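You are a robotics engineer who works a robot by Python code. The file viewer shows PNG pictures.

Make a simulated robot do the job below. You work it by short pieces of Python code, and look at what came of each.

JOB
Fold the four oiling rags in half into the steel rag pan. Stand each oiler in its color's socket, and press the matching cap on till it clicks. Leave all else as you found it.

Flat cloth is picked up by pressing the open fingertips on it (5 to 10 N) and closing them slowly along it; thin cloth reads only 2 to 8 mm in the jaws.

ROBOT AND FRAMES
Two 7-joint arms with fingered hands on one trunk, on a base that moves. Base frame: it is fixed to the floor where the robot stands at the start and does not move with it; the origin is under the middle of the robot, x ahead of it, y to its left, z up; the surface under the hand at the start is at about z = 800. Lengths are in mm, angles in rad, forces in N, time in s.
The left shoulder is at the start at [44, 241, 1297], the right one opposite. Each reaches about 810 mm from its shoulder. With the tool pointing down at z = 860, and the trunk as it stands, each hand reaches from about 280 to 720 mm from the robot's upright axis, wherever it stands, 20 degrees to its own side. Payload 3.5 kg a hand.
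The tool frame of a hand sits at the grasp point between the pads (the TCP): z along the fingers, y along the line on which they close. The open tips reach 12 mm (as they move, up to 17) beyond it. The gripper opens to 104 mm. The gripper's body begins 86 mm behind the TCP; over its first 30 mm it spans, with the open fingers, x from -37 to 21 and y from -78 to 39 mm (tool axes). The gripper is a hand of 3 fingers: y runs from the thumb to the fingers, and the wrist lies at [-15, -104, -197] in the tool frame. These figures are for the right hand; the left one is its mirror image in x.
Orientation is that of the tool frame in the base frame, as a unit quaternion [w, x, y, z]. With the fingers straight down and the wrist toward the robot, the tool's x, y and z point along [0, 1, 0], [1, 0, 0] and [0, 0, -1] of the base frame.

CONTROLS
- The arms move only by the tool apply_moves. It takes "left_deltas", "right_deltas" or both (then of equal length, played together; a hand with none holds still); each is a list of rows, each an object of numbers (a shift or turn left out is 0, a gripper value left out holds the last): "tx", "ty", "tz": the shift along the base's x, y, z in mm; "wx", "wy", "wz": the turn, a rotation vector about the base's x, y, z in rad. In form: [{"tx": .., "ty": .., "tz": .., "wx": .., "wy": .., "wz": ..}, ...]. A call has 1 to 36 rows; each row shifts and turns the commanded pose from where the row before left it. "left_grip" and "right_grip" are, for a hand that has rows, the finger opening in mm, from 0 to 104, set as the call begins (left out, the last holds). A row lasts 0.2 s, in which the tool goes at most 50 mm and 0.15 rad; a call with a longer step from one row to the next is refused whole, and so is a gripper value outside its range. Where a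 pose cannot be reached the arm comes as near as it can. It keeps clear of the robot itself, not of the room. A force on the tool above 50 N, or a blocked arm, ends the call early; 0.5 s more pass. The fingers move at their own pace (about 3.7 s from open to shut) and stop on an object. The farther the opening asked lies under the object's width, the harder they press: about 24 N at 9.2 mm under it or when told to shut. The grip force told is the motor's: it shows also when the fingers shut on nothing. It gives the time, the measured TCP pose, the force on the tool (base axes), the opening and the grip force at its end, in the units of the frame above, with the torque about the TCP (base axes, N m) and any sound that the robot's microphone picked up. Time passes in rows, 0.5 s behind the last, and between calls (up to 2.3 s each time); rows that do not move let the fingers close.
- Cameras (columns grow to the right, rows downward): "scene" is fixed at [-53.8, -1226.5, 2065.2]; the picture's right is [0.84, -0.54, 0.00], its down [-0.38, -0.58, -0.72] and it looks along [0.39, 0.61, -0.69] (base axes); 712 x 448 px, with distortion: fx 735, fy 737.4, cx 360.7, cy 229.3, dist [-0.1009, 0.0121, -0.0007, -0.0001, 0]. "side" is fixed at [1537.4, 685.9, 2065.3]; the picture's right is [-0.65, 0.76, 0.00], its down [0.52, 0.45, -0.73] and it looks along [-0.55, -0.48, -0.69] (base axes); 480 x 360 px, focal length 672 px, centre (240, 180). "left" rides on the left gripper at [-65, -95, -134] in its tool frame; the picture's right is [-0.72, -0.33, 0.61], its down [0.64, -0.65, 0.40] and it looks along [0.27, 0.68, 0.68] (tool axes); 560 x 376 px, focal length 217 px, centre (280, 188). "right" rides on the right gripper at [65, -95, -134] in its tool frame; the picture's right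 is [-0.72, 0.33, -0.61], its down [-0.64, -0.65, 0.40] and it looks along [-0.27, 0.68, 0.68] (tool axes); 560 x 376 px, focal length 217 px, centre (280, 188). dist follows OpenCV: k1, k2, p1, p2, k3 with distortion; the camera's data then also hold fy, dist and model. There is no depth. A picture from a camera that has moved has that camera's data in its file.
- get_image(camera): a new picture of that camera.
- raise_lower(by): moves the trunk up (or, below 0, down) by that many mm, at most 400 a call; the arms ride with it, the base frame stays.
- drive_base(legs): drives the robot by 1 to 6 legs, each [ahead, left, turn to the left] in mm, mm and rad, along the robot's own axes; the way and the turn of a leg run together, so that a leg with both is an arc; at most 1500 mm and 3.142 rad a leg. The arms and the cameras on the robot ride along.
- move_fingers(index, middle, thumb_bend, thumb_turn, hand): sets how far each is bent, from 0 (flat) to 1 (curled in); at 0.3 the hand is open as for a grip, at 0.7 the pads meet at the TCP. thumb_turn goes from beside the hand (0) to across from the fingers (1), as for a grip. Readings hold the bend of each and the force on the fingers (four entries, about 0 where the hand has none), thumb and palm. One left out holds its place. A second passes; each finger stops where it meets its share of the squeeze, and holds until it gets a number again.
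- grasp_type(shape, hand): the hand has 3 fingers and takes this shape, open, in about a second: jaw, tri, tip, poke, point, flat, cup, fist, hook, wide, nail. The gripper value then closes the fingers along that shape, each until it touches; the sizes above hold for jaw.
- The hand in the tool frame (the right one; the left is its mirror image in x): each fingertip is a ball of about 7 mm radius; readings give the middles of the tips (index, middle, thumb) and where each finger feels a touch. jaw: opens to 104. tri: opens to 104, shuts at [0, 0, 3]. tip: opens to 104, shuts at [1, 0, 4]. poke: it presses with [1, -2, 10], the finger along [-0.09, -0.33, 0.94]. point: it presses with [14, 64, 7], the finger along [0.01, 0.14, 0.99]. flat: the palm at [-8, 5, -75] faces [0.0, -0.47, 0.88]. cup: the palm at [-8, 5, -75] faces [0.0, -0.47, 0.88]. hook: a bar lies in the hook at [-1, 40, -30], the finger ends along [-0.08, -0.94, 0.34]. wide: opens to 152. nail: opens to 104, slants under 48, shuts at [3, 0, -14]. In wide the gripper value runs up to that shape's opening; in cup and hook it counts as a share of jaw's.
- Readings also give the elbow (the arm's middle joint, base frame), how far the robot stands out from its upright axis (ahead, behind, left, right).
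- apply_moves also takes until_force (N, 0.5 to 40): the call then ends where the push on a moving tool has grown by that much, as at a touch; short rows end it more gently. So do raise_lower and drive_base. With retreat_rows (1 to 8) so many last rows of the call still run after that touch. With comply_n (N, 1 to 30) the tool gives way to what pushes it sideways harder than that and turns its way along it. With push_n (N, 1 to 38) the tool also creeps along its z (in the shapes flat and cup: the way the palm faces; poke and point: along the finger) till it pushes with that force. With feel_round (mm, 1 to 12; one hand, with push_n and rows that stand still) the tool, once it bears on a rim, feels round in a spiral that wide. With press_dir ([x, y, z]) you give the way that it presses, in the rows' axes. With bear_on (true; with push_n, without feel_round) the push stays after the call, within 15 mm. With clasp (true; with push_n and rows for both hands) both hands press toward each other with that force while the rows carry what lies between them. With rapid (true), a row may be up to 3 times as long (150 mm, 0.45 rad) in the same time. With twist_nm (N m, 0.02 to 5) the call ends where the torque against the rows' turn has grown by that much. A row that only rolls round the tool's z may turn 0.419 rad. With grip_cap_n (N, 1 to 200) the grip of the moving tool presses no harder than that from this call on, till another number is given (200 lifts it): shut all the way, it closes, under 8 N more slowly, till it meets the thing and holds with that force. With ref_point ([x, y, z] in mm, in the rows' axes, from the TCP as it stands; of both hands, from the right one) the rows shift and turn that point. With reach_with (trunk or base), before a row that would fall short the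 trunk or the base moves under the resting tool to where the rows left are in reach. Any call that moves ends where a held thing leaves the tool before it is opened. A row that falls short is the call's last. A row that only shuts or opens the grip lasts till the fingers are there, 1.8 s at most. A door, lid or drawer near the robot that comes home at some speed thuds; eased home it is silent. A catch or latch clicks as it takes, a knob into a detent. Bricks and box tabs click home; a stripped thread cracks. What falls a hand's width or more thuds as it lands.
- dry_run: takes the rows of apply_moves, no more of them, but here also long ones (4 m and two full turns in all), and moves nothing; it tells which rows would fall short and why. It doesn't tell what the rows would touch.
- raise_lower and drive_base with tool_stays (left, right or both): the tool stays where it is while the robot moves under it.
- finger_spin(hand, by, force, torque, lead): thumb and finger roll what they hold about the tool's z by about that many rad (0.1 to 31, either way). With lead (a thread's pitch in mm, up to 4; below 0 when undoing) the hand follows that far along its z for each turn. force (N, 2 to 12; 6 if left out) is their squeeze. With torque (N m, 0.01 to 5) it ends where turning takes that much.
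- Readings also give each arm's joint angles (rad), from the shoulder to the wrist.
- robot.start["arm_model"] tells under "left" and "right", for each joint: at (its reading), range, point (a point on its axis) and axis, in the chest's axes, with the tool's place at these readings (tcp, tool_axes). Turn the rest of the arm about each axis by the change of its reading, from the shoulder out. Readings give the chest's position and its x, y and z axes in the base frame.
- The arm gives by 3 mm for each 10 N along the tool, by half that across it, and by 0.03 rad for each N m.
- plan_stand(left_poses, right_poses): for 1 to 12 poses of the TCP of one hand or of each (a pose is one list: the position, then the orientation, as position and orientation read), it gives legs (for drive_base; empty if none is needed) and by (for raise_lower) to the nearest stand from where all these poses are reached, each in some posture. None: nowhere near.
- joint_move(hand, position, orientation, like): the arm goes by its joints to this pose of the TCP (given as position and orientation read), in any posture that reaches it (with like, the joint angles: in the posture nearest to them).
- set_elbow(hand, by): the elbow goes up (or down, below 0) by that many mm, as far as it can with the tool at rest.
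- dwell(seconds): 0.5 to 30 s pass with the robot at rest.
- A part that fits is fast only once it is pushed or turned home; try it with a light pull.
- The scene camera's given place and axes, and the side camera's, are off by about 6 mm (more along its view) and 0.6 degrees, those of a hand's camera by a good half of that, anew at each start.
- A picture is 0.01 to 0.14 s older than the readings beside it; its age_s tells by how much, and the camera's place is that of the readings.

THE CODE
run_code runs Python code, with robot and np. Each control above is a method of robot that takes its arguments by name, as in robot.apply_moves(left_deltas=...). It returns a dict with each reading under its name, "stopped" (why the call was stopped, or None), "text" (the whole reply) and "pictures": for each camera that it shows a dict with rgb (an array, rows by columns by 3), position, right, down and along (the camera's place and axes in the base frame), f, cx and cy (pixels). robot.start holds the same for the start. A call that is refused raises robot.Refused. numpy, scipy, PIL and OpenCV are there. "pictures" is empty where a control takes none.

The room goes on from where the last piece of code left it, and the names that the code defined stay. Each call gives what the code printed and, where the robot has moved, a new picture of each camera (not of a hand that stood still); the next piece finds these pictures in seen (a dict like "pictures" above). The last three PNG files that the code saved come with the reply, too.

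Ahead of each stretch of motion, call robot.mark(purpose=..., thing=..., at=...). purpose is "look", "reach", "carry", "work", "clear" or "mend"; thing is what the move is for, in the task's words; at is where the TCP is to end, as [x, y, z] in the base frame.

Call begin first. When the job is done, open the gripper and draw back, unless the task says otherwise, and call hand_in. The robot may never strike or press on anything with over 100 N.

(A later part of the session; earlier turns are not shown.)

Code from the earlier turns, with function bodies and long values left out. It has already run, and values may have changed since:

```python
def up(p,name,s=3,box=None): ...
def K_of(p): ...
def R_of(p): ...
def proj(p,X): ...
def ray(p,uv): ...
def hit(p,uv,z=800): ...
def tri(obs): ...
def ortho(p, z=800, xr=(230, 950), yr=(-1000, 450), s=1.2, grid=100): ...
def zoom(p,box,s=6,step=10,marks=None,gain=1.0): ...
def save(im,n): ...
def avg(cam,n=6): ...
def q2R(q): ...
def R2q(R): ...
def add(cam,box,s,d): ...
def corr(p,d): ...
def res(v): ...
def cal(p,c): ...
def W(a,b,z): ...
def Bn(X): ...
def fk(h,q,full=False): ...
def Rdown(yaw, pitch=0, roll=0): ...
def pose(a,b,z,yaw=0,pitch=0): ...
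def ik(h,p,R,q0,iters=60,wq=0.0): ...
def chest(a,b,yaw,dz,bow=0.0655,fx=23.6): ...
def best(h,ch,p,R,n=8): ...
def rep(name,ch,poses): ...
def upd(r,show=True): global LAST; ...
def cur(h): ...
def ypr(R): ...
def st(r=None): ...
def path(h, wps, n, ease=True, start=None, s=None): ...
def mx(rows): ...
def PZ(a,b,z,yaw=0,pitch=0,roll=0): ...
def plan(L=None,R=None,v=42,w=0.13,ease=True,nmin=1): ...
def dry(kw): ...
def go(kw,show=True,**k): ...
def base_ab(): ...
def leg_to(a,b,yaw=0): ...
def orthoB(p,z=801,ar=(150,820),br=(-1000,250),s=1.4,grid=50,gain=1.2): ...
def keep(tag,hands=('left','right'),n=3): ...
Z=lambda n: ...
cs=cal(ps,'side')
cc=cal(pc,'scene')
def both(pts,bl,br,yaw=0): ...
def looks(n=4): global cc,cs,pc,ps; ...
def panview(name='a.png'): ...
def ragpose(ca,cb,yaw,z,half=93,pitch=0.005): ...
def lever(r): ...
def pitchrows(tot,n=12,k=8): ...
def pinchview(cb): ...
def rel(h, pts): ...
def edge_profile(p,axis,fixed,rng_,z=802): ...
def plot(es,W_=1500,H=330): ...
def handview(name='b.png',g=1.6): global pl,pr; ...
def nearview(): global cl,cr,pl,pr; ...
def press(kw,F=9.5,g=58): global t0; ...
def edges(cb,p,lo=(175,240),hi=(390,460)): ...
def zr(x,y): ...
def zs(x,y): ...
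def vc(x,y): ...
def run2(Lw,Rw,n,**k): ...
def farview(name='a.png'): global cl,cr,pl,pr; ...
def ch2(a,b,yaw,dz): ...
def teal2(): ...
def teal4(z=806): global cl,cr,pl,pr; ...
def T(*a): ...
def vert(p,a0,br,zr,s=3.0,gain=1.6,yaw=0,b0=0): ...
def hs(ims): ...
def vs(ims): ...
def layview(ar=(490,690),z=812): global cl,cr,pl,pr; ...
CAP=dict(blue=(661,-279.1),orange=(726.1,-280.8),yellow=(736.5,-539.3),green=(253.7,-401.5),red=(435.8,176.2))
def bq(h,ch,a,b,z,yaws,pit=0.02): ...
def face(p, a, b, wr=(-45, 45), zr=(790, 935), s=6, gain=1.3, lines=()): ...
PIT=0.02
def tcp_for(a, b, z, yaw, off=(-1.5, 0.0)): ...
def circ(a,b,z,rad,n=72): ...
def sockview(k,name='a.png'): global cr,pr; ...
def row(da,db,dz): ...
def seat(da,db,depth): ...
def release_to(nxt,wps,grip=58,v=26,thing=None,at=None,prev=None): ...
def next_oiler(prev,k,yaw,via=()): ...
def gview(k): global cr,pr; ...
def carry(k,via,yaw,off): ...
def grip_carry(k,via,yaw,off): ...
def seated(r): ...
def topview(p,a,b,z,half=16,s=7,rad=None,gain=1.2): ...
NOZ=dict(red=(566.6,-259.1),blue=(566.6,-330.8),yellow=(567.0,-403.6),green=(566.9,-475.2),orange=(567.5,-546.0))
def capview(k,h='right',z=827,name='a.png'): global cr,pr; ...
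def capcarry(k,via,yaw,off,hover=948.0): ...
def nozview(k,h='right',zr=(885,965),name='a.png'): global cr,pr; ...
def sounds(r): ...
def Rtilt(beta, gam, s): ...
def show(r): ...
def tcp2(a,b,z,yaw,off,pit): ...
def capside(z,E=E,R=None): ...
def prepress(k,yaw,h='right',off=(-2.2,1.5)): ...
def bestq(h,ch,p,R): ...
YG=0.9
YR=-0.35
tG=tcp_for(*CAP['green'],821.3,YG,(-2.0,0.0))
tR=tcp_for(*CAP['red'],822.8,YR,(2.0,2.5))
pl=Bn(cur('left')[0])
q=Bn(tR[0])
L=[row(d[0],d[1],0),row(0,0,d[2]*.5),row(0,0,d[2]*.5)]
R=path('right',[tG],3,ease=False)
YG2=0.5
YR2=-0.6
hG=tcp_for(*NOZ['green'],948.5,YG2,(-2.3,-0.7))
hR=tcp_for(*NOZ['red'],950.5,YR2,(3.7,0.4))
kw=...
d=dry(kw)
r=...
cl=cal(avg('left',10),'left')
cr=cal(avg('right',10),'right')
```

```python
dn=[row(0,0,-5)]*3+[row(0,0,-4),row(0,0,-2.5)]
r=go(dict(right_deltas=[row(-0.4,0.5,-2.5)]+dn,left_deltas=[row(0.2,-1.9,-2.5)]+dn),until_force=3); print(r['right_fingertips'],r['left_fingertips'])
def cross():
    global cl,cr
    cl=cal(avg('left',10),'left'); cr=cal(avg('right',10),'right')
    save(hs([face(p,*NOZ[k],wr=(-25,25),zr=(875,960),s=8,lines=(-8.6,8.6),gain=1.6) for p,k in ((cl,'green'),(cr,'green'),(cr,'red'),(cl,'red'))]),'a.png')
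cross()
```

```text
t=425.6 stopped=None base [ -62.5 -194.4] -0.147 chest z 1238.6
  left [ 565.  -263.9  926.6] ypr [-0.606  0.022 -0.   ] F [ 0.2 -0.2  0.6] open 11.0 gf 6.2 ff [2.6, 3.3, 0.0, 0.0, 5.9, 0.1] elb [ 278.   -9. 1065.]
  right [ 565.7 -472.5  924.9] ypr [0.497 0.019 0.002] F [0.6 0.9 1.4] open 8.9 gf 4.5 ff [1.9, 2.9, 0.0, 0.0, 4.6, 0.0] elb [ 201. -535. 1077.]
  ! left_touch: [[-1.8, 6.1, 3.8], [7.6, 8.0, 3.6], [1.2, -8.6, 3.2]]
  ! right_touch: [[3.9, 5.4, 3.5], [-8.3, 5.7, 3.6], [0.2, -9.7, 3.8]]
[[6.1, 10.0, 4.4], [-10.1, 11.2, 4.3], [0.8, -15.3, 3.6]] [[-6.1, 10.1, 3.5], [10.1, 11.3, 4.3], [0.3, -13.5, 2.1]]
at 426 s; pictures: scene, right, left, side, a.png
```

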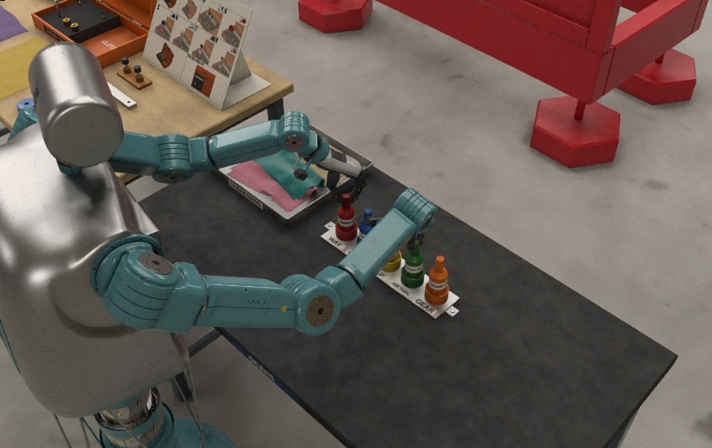

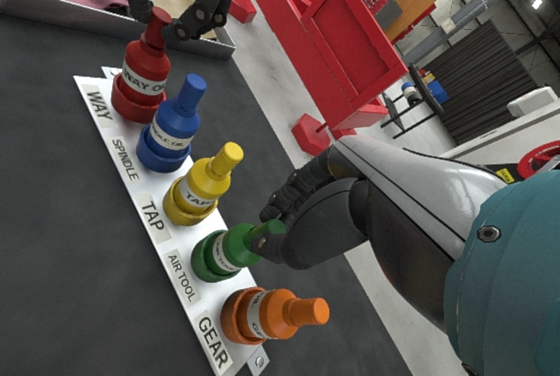

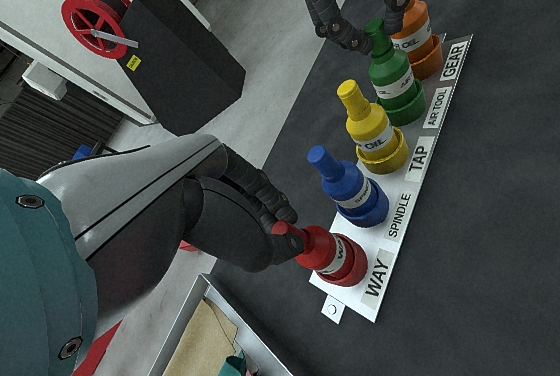

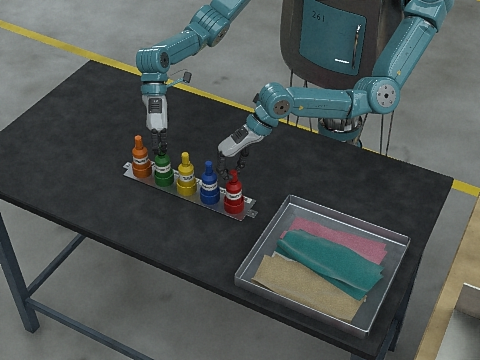

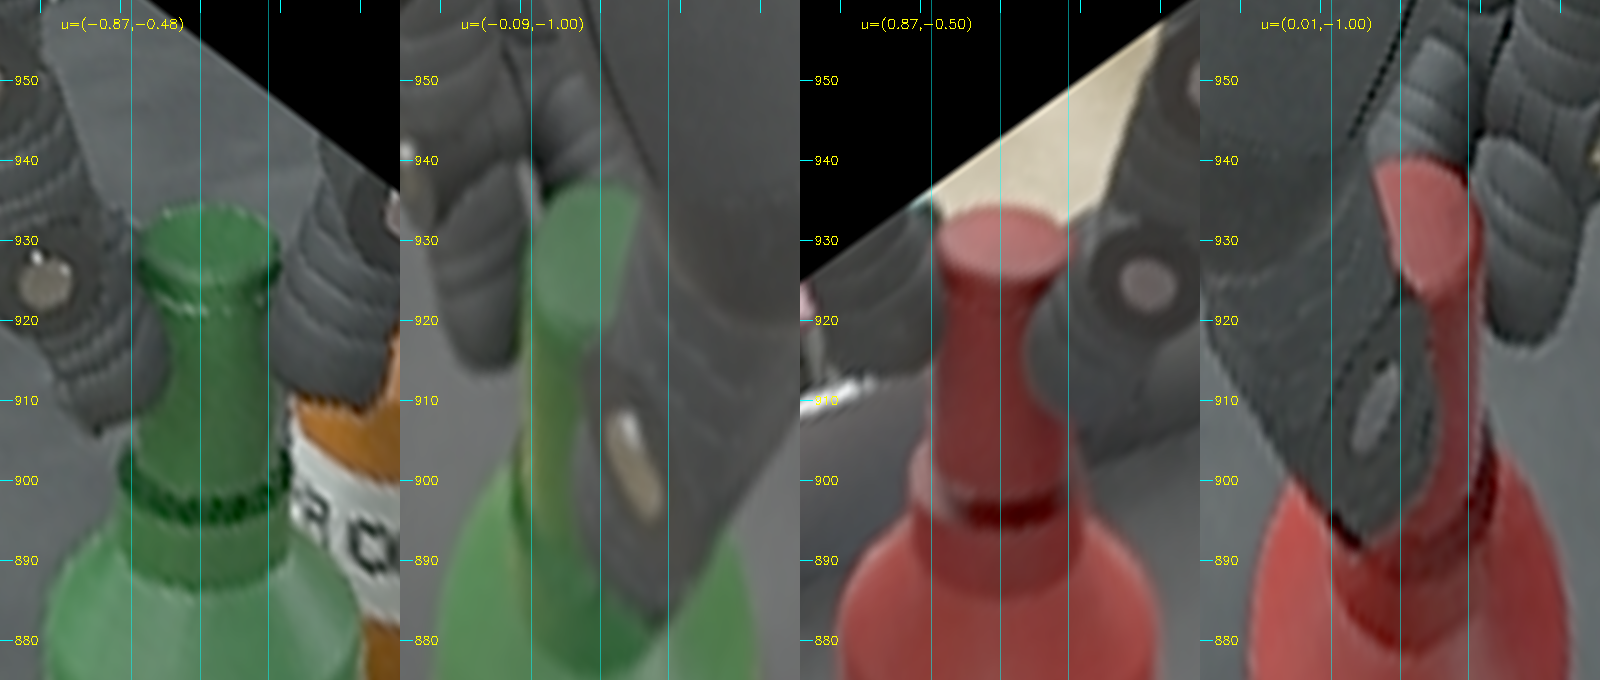

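```python
NOZ['green']=(566.3,-474.6); NOZ['red']=(567.2,-260.8)
pG=tcp_for(*NOZ['green'],945.5,YG2,(-2.2,1.2)); pR=tcp_for(*NOZ['red'],945.8,YR2,(2.2,1.2))
robot.mark(purpose='work',thing='green cap',at=list(pG[0]-[0,0,5]))
up=lambda dz:Z(1)+[row(0,0,dz*.2),row(0,0,dz*.4),row(0,0,dz*.4)]
r=go(dict(right_deltas=up(21.5),left_deltas=up(20.0)),right_grip=22,left_grip=22,grip_cap_n=200)
r=go(plan(R=[pG],L=[pR],v=5,nmin=3),right_grip=0,left_grip=0); print(r['right_fingertips'],r['left_fingertips'],Bn(pG[0]).round(1),Bn(pR[0]).round(1))
cross()
```

```text
t=427.7 stopped=None base [ -62.5 -194.4] -0.147 chest z 1238.6
  left [ 564.8 -263.8  946.7] ypr [-0.606  0.022 -0.   ] F [ 1.1  0.2 -0.9] open 21.1 gf 0.1 ff [0.0, 0.0, 0.1, 0.1, 0.1, 0.0] elb [ 282.   -9. 1072.]
  right [ 565.4 -472.5  945.8] ypr [0.499 0.02  0.   ] F [0.6 1.  0.2] open 21.6 gf 0.0 ff [0.0, 0.0, 0.1, 0.0, 0.0, 0.0] elb [ 203. -537. 1082.]
t=428.8 stopped=None base [ -62.5 -194.4] -0.147 chest z 1238.6
  left [ 564.9 -262.4  945.9] ypr [-0.597  0.022 -0.   ] F [ 0.4  0.  -0.3] open 0.0 gf 3.3 ff [0.0, 0.0, 0.1, 0.0, 0.1, 0.0] elb [ 281.   -9. 1071.]
  right [ 564.9 -473.1  946.1] ypr [ 0.499  0.018 -0.001] F [0.3 0.8 0.1] open 0.0 gf 0.1 ff [0.0, 0.0, 0.0, 0.1, 0.0, 0.0] elb [ 203. -537. 1082.]
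[[5.3, 6.1, 5.8], [-11.6, 4.9, 3.4], [-0.2, -9.2, 2.5]] [[-6.5, 4.0, 4.4], [10.9, 3.7, 3.3], [-0.1, -7.6, 3.7]] [ 564.2 -473.2  945.5] [ 565.  -261.9  945.8]
at 429 s; pictures: scene, right, left, side, a.png
```

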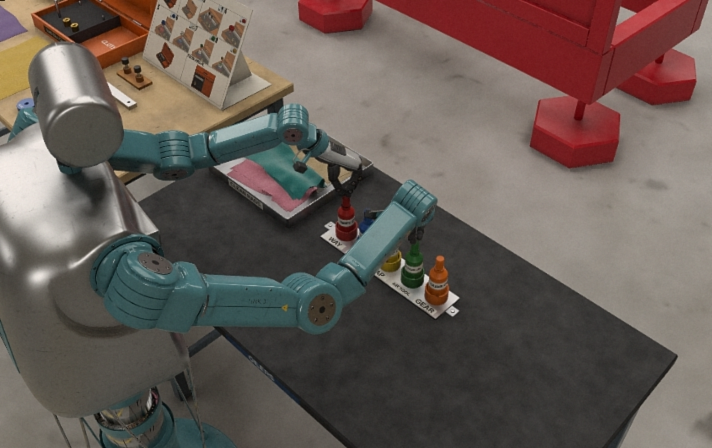

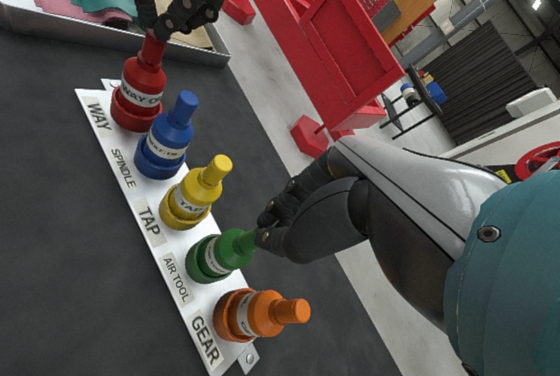

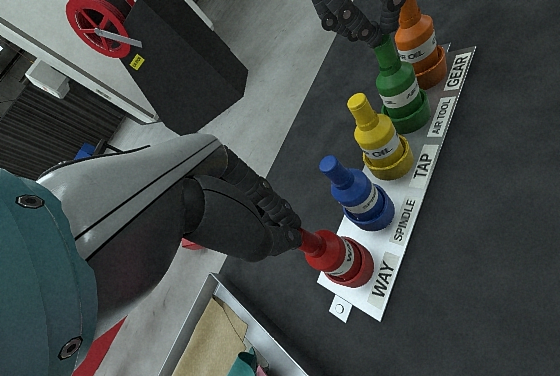

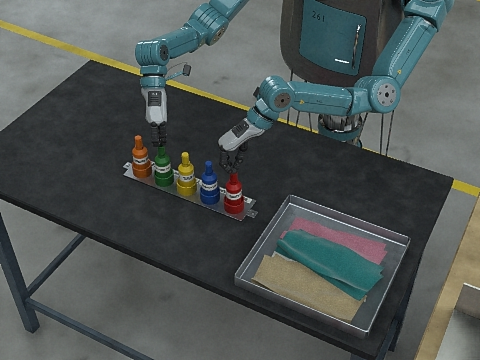

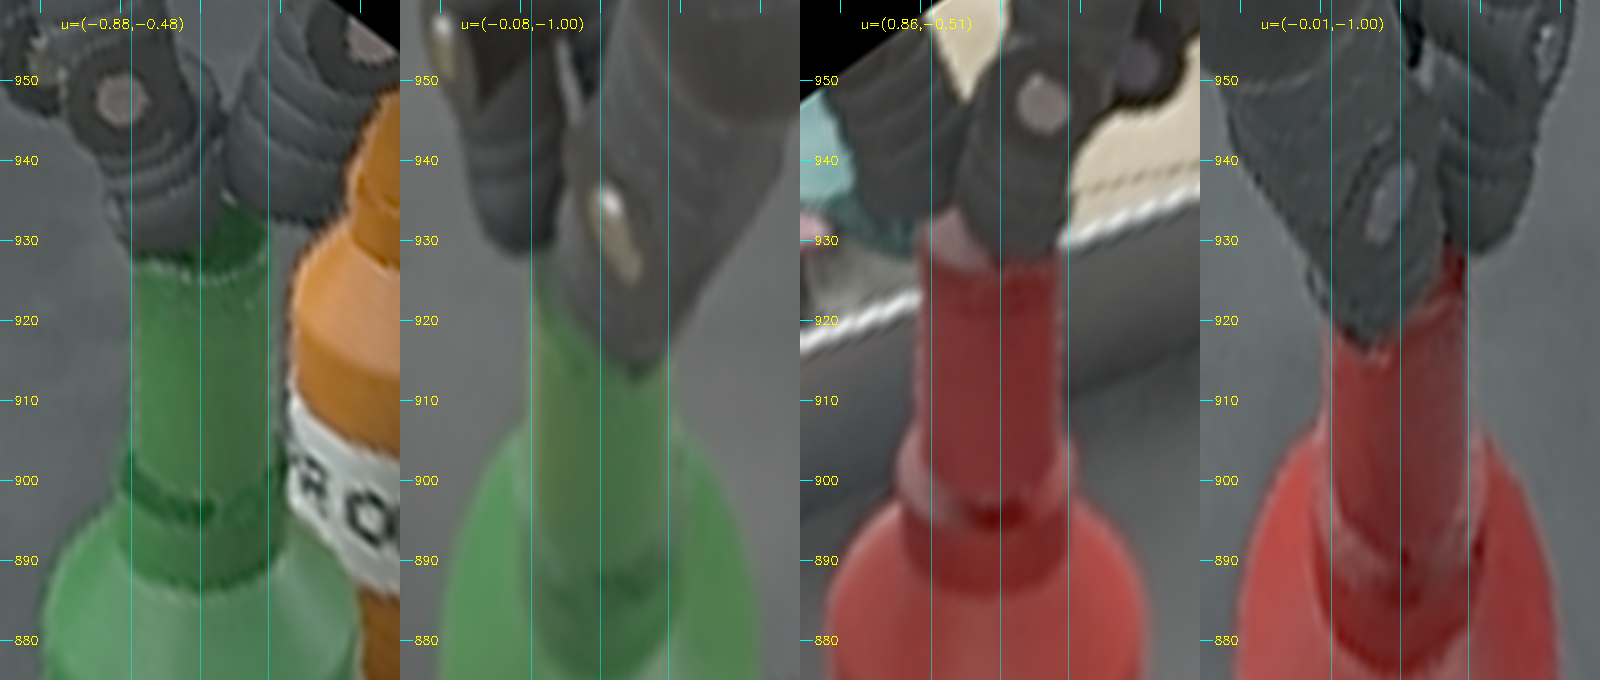

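```python
r=go(dict(right_deltas=Z(9)),push_n=35,press_dir=[0,0,-1]); print(r['right_fingertips'],r.get('heard'))
cross()
```

```text
t=431.1 stopped=None base [ -62.5 -194.4] -0.147 chest z 1238.8
  left [ 562.4 -261.3  947.7] ypr [-0.597  0.026  0.002] F [ 0.8 -0.1 -0.4] open 0.0 gf 2.5 ff [0.1, 0.0, 0.0, 0.1, 0.0, 0.1] elb [ 281.   -8. 1071.]
  right [ 565.7 -472.5  938.6] ypr [ 0.495  0.033 -0.009] F [-6.  -0.3 33.5] open 0.0 gf 16.2 ff [0.0, 15.8, 0.1, 0.0, 41.3, 0.1] elb [ 203. -536. 1079.]
  ! right_touch: [-, [-6.0, -3.6, 6.5], [-2.1, -5.8, 7.5]]
  ! heard: snap
[[9.3, -2.3, 2.8], [-11.2, -2.3, 0.6], [-0.8, -6.3, 1.7]] snap
at 431 s; pictures: scene, right, side, a.png
```

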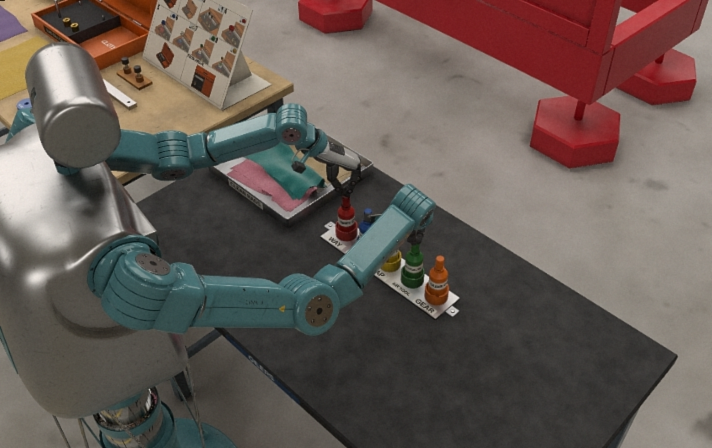

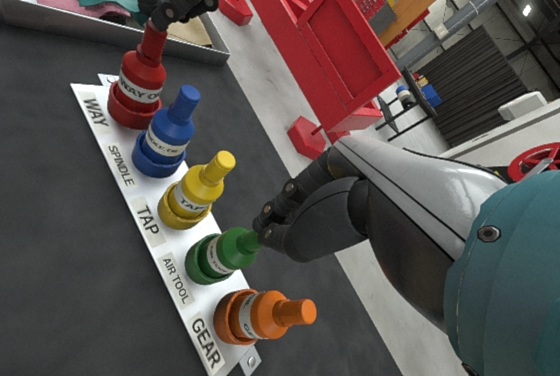

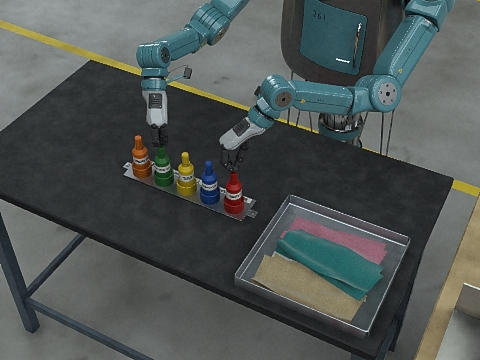

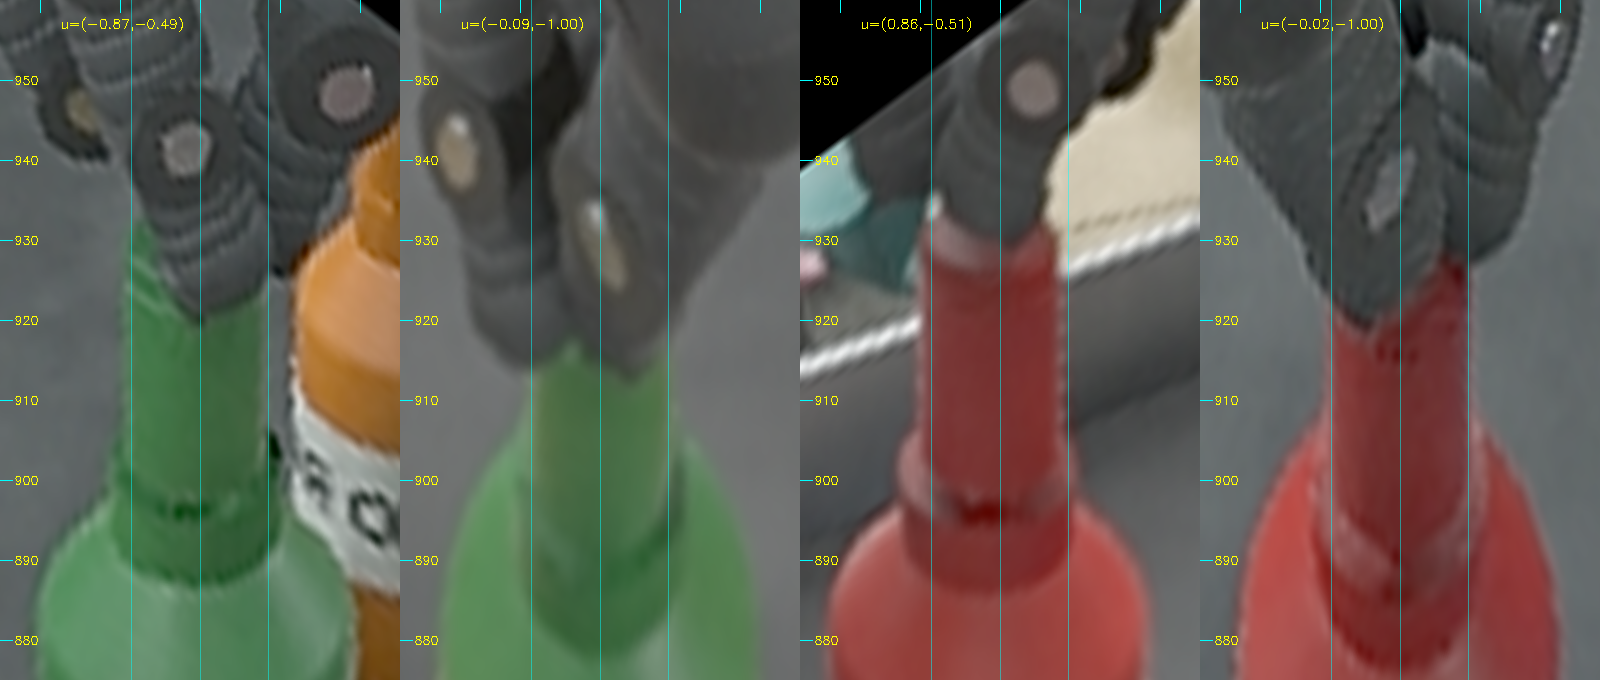

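```python
robot.mark(purpose='clear',thing='green cap',at=list(cur('right')[0]+[0,0,22]))
r=go(dict(right_deltas=[row(0,0,8),row(0,0,12),row(0,0,12),row(0,0,8)]))
robot.mark(purpose='work',thing='red cap',at=list(pR[0]-[0,0,6]))
r=go(dict(left_deltas=[row(-0.3,0.6,0)]+Z(7)),push_n=35,press_dir=[0,0,-1]); print(r['left_fingertips'],r.get('heard'))
cross()
```

```text
t=432.4 stopped=None base [ -62.5 -194.4] -0.147 chest z 1238.5
  left [ 565.3 -262.2  946.5] ypr [-0.597  0.022 -0.   ] F [ 0.2  0.1 -0.4] open 0.0 gf 2.9 ff [0.0, 0.1, 0.0, 0.0, 0.0, 0.0] elb [ 282.   -8. 1071.]
  right [ 564.6 -473.3  956.9] ypr [0.497 0.018 0.004] F [ 0.4  0.9 -0.2] open 0.0 gf 21.6 ff [0.1, 0.1, 0.1, 0.0, 0.1, 0.0] elb [ 205. -539. 1085.]
t=434.3 stopped=None base [ -62.5 -194.3] -0.147 chest z 1238.8
  left [ 565.8 -264.1  939.9] ypr [-0.599  0.041  0.004] F [-4.4  3.4 35.1] open 0.0 gf 4.7 ff [6.6, 6.1, 0.0, 0.1, 29.8, 0.0] elb [ 280.   -9. 1068.]
  right [ 561.8 -472.7  958.2] ypr [0.497 0.023 0.002] F [0.9 0.7 0. ] open 0.0 gf 2.8 ff [0.0, 0.0, 0.0, 0.0, 0.0, 0.0] elb [ 205. -539. 1085.]
  ! left_touch: [[-1.2, 3.0, 9.7], [7.0, -2.4, 8.0], [3.2, -9.0, 10.0]]
  ! heard: snap
[[-5.8, 1.9, 3.5], [10.8, 1.1, 1.8], [0.4, -7.9, 2.0]] snap
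at 434 s; pictures: scene, right, left, side, a.png
```

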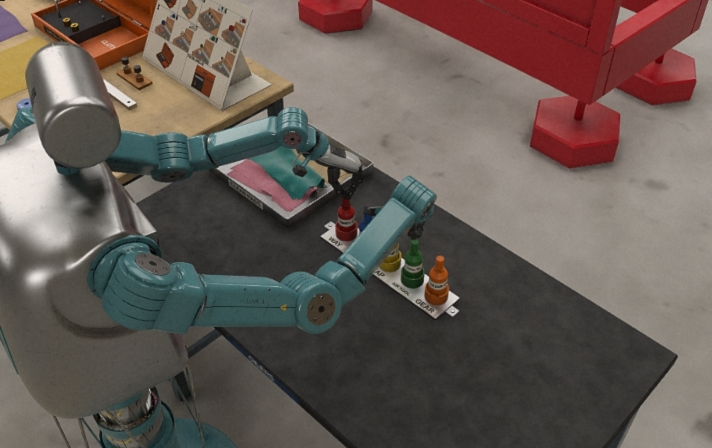

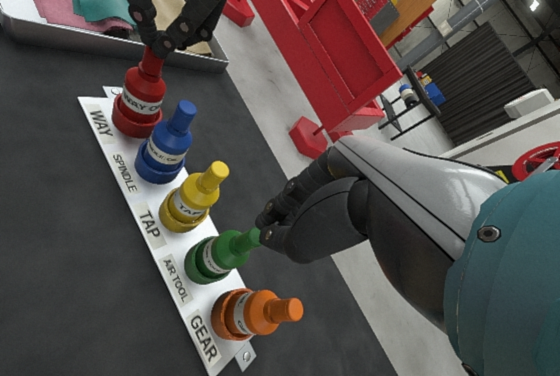

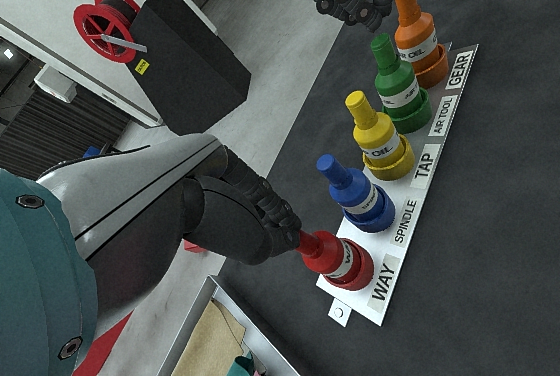

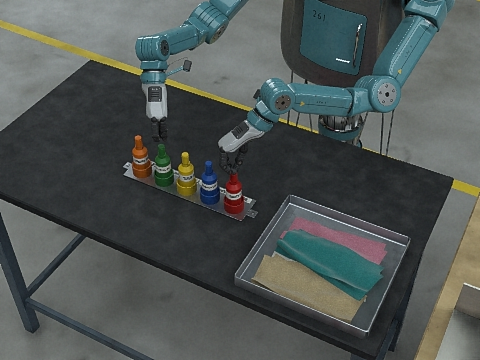

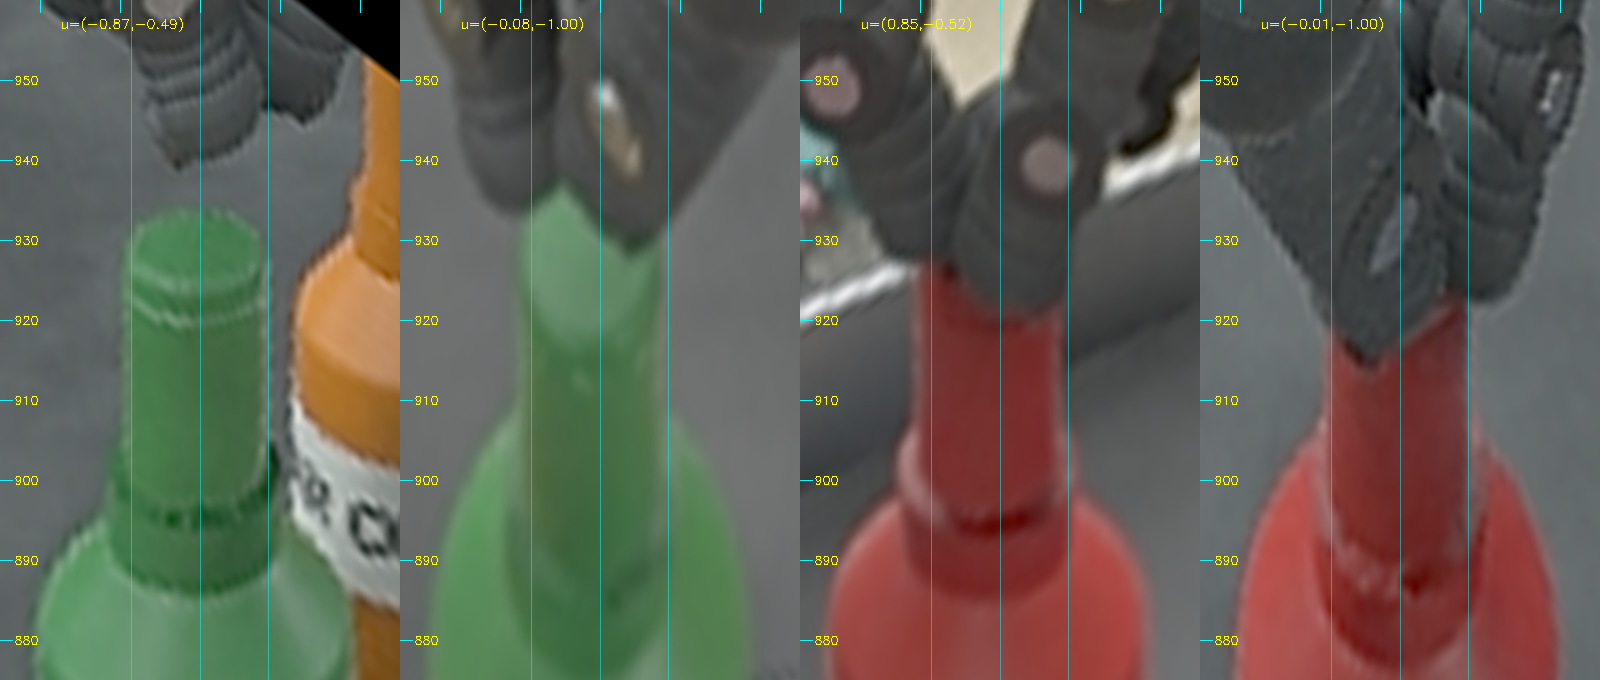

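```python
eL=PZ(420,-20,1010,-0.2,0.05); eR=PZ(420,-500,1010,0.35,0.05)
robot.mark(purpose='clear',thing='oilers',at=list(eL[0]))
r=go(dict(left_deltas=[row(0,0,8),row(0,0,12),row(0,0,12),row(0,0,8)]),show=False); print(r['left_contact_force'],Bn(cur('left')[0]))
kw=plan(L=[PZ(530,-225,985,-0.55,0.03),eL],R=[PZ(530,-478,985,0.47,0.03),eR],v=30); d=dry(kw)
if 'every row' in d['text']:
    r=go(kw,left_grip=70,right_grip=70)
looks(12); cl=cal(avg('left',10),'left'); cr=cal(avg('right',10),'right')
ks=['red','blue','yellow','green','orange']
save(vs([hs([face(p,*NOZ[k],wr=(-34,34),zr=(790,945),s=4.2,lines=(),gain=1.5) for k in ks]) for p in (cr,cs)]),'a.png')
save(hs([orthoB(p,z=812,ar=(450,800),br=(-200,220),s=2.0,grid=50,gain=1.3) for p in (cs,cc)]),'b.png')
```

```text
[0.5, 0.1, -0.3] [ 564.37916481 -261.1307112   956.7       ]
DRY n=13: every row is in reach
left fingertips at the last pose, as now bent (base frame): [[418.0, 66.0, 1006.0], [417.0, 83.0, 1007.0], [409.0, 73.0, 1007.0]]
right fingertips at the last pose, as now bent (base frame): [[518.0, -388.0, 1006.0], [528.0, -403.0, 1006.0], [515.0, -400.0, 1007.0]]
t=438.7 stopped=None base [ -62.5 -194.4] -0.147 chest z 1238.9
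  left [ 420.2  -20.6 1009.9] ypr [-0.196  0.054 -0.006] F [ 0.4 -0.6 -0.4] open 70.8 gf 0.0 ff [0.0, 0.0, 0.0, 0.0, 0.0, 0.1] elb [ 184.  216. 1050.]
  right [ 419.8 -499.4 1009.8] ypr [ 0.352  0.05  -0.004] F [1.1 1.3 0.1] open 70.9 gf 0.1 ff [0.0, 0.0, 0.0, 0.1, 0.0, 0.1] elb [ 107. -602. 1024.]
at 439 s; pictures: scene, right, left, side, a.png, b.png
```

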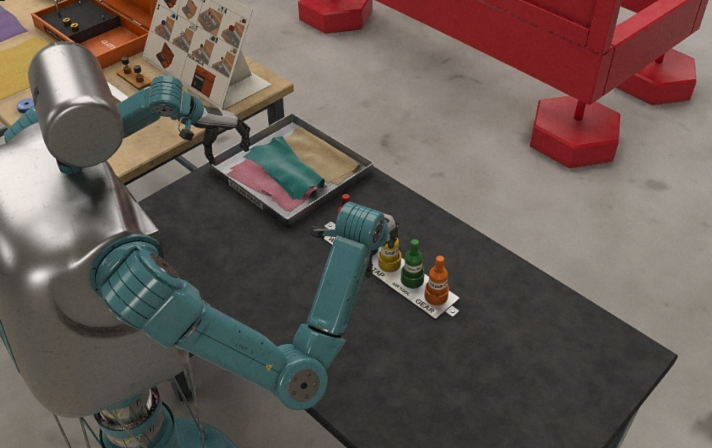

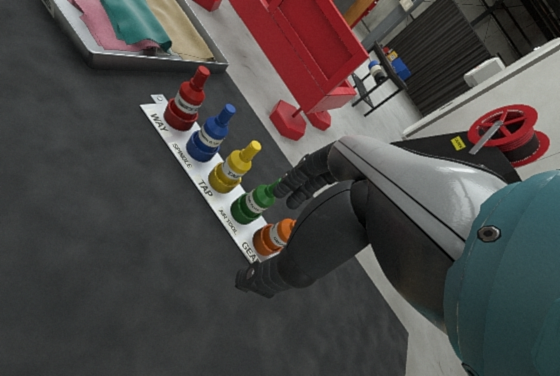

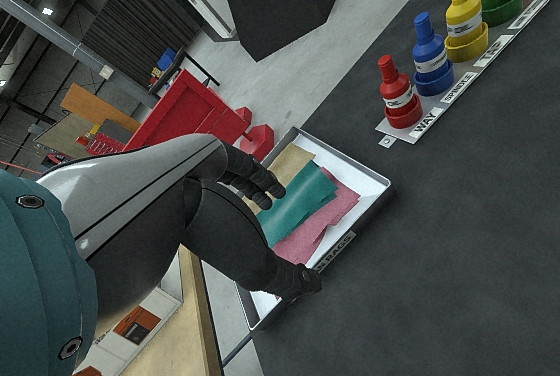

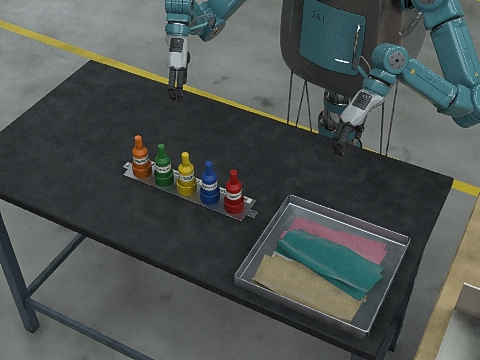

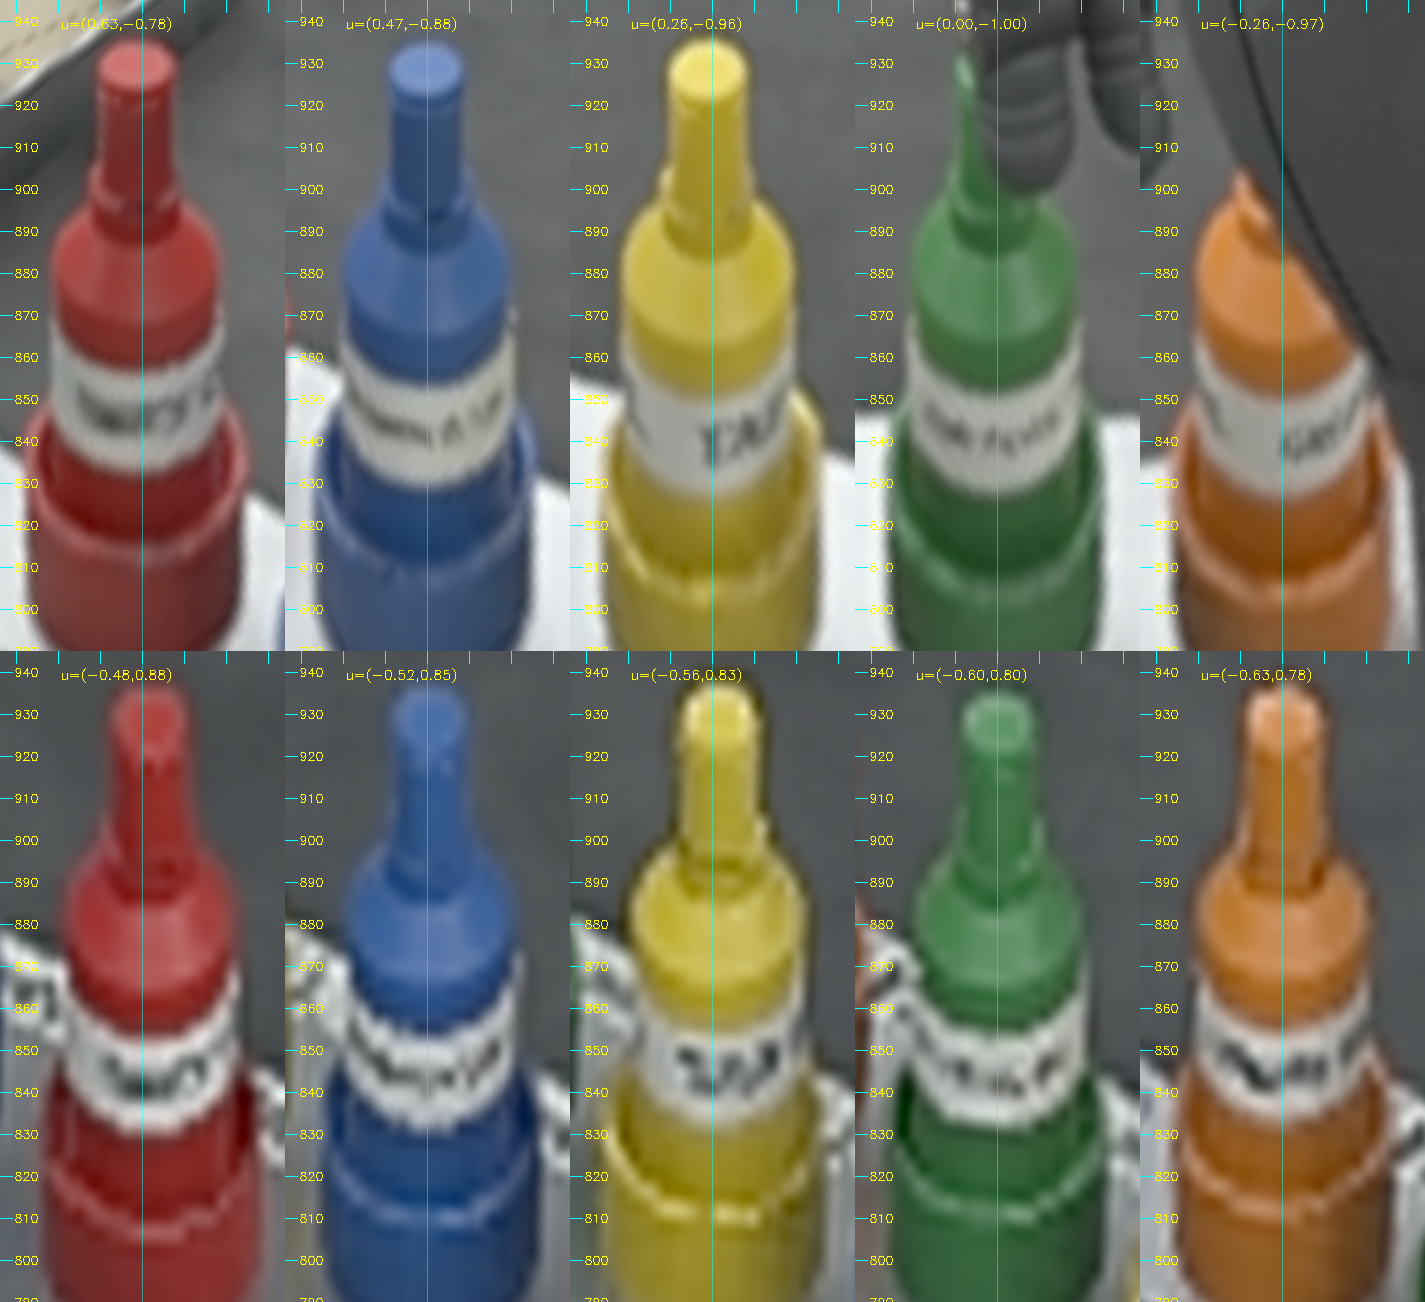

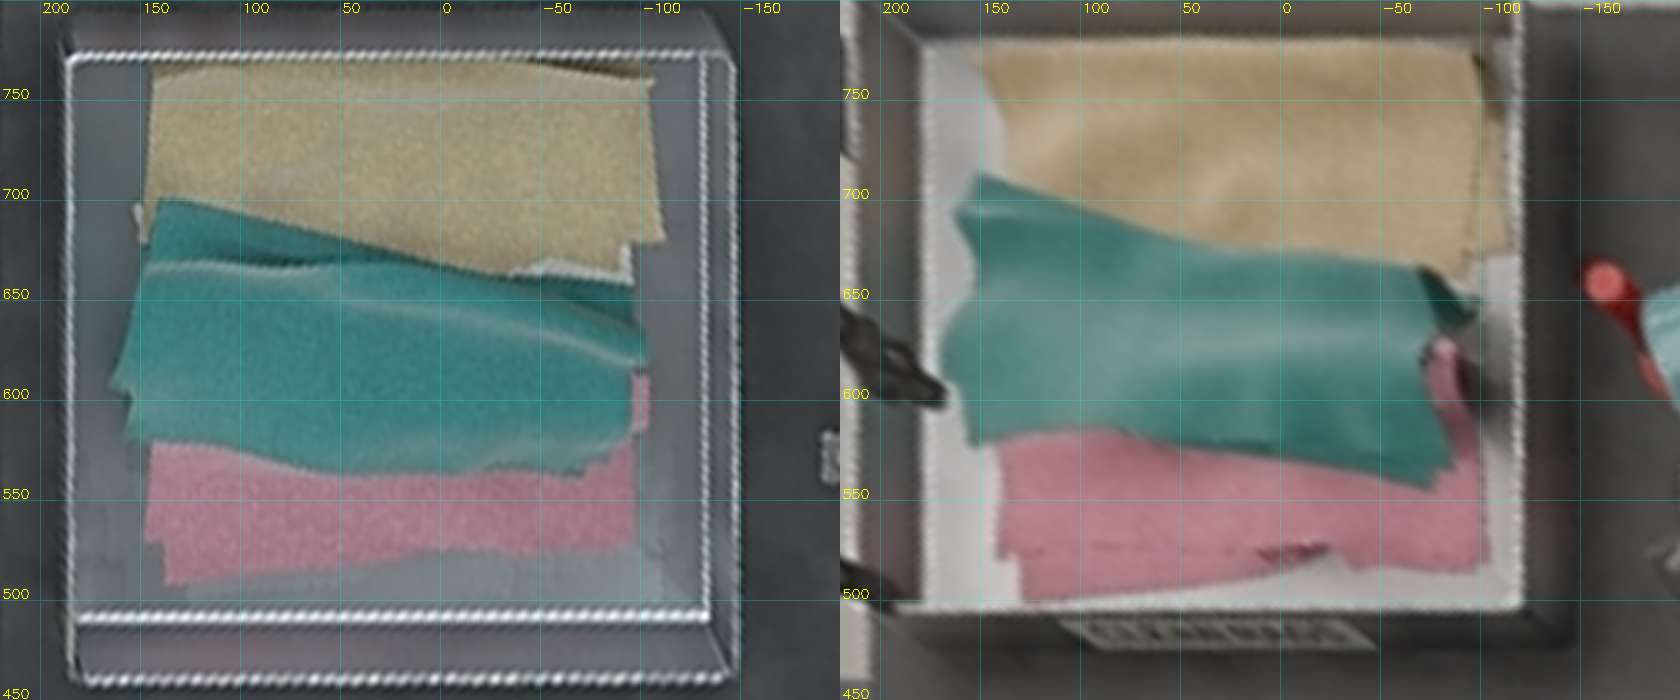

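Request:
hand_in()

```text
Handed in.
```

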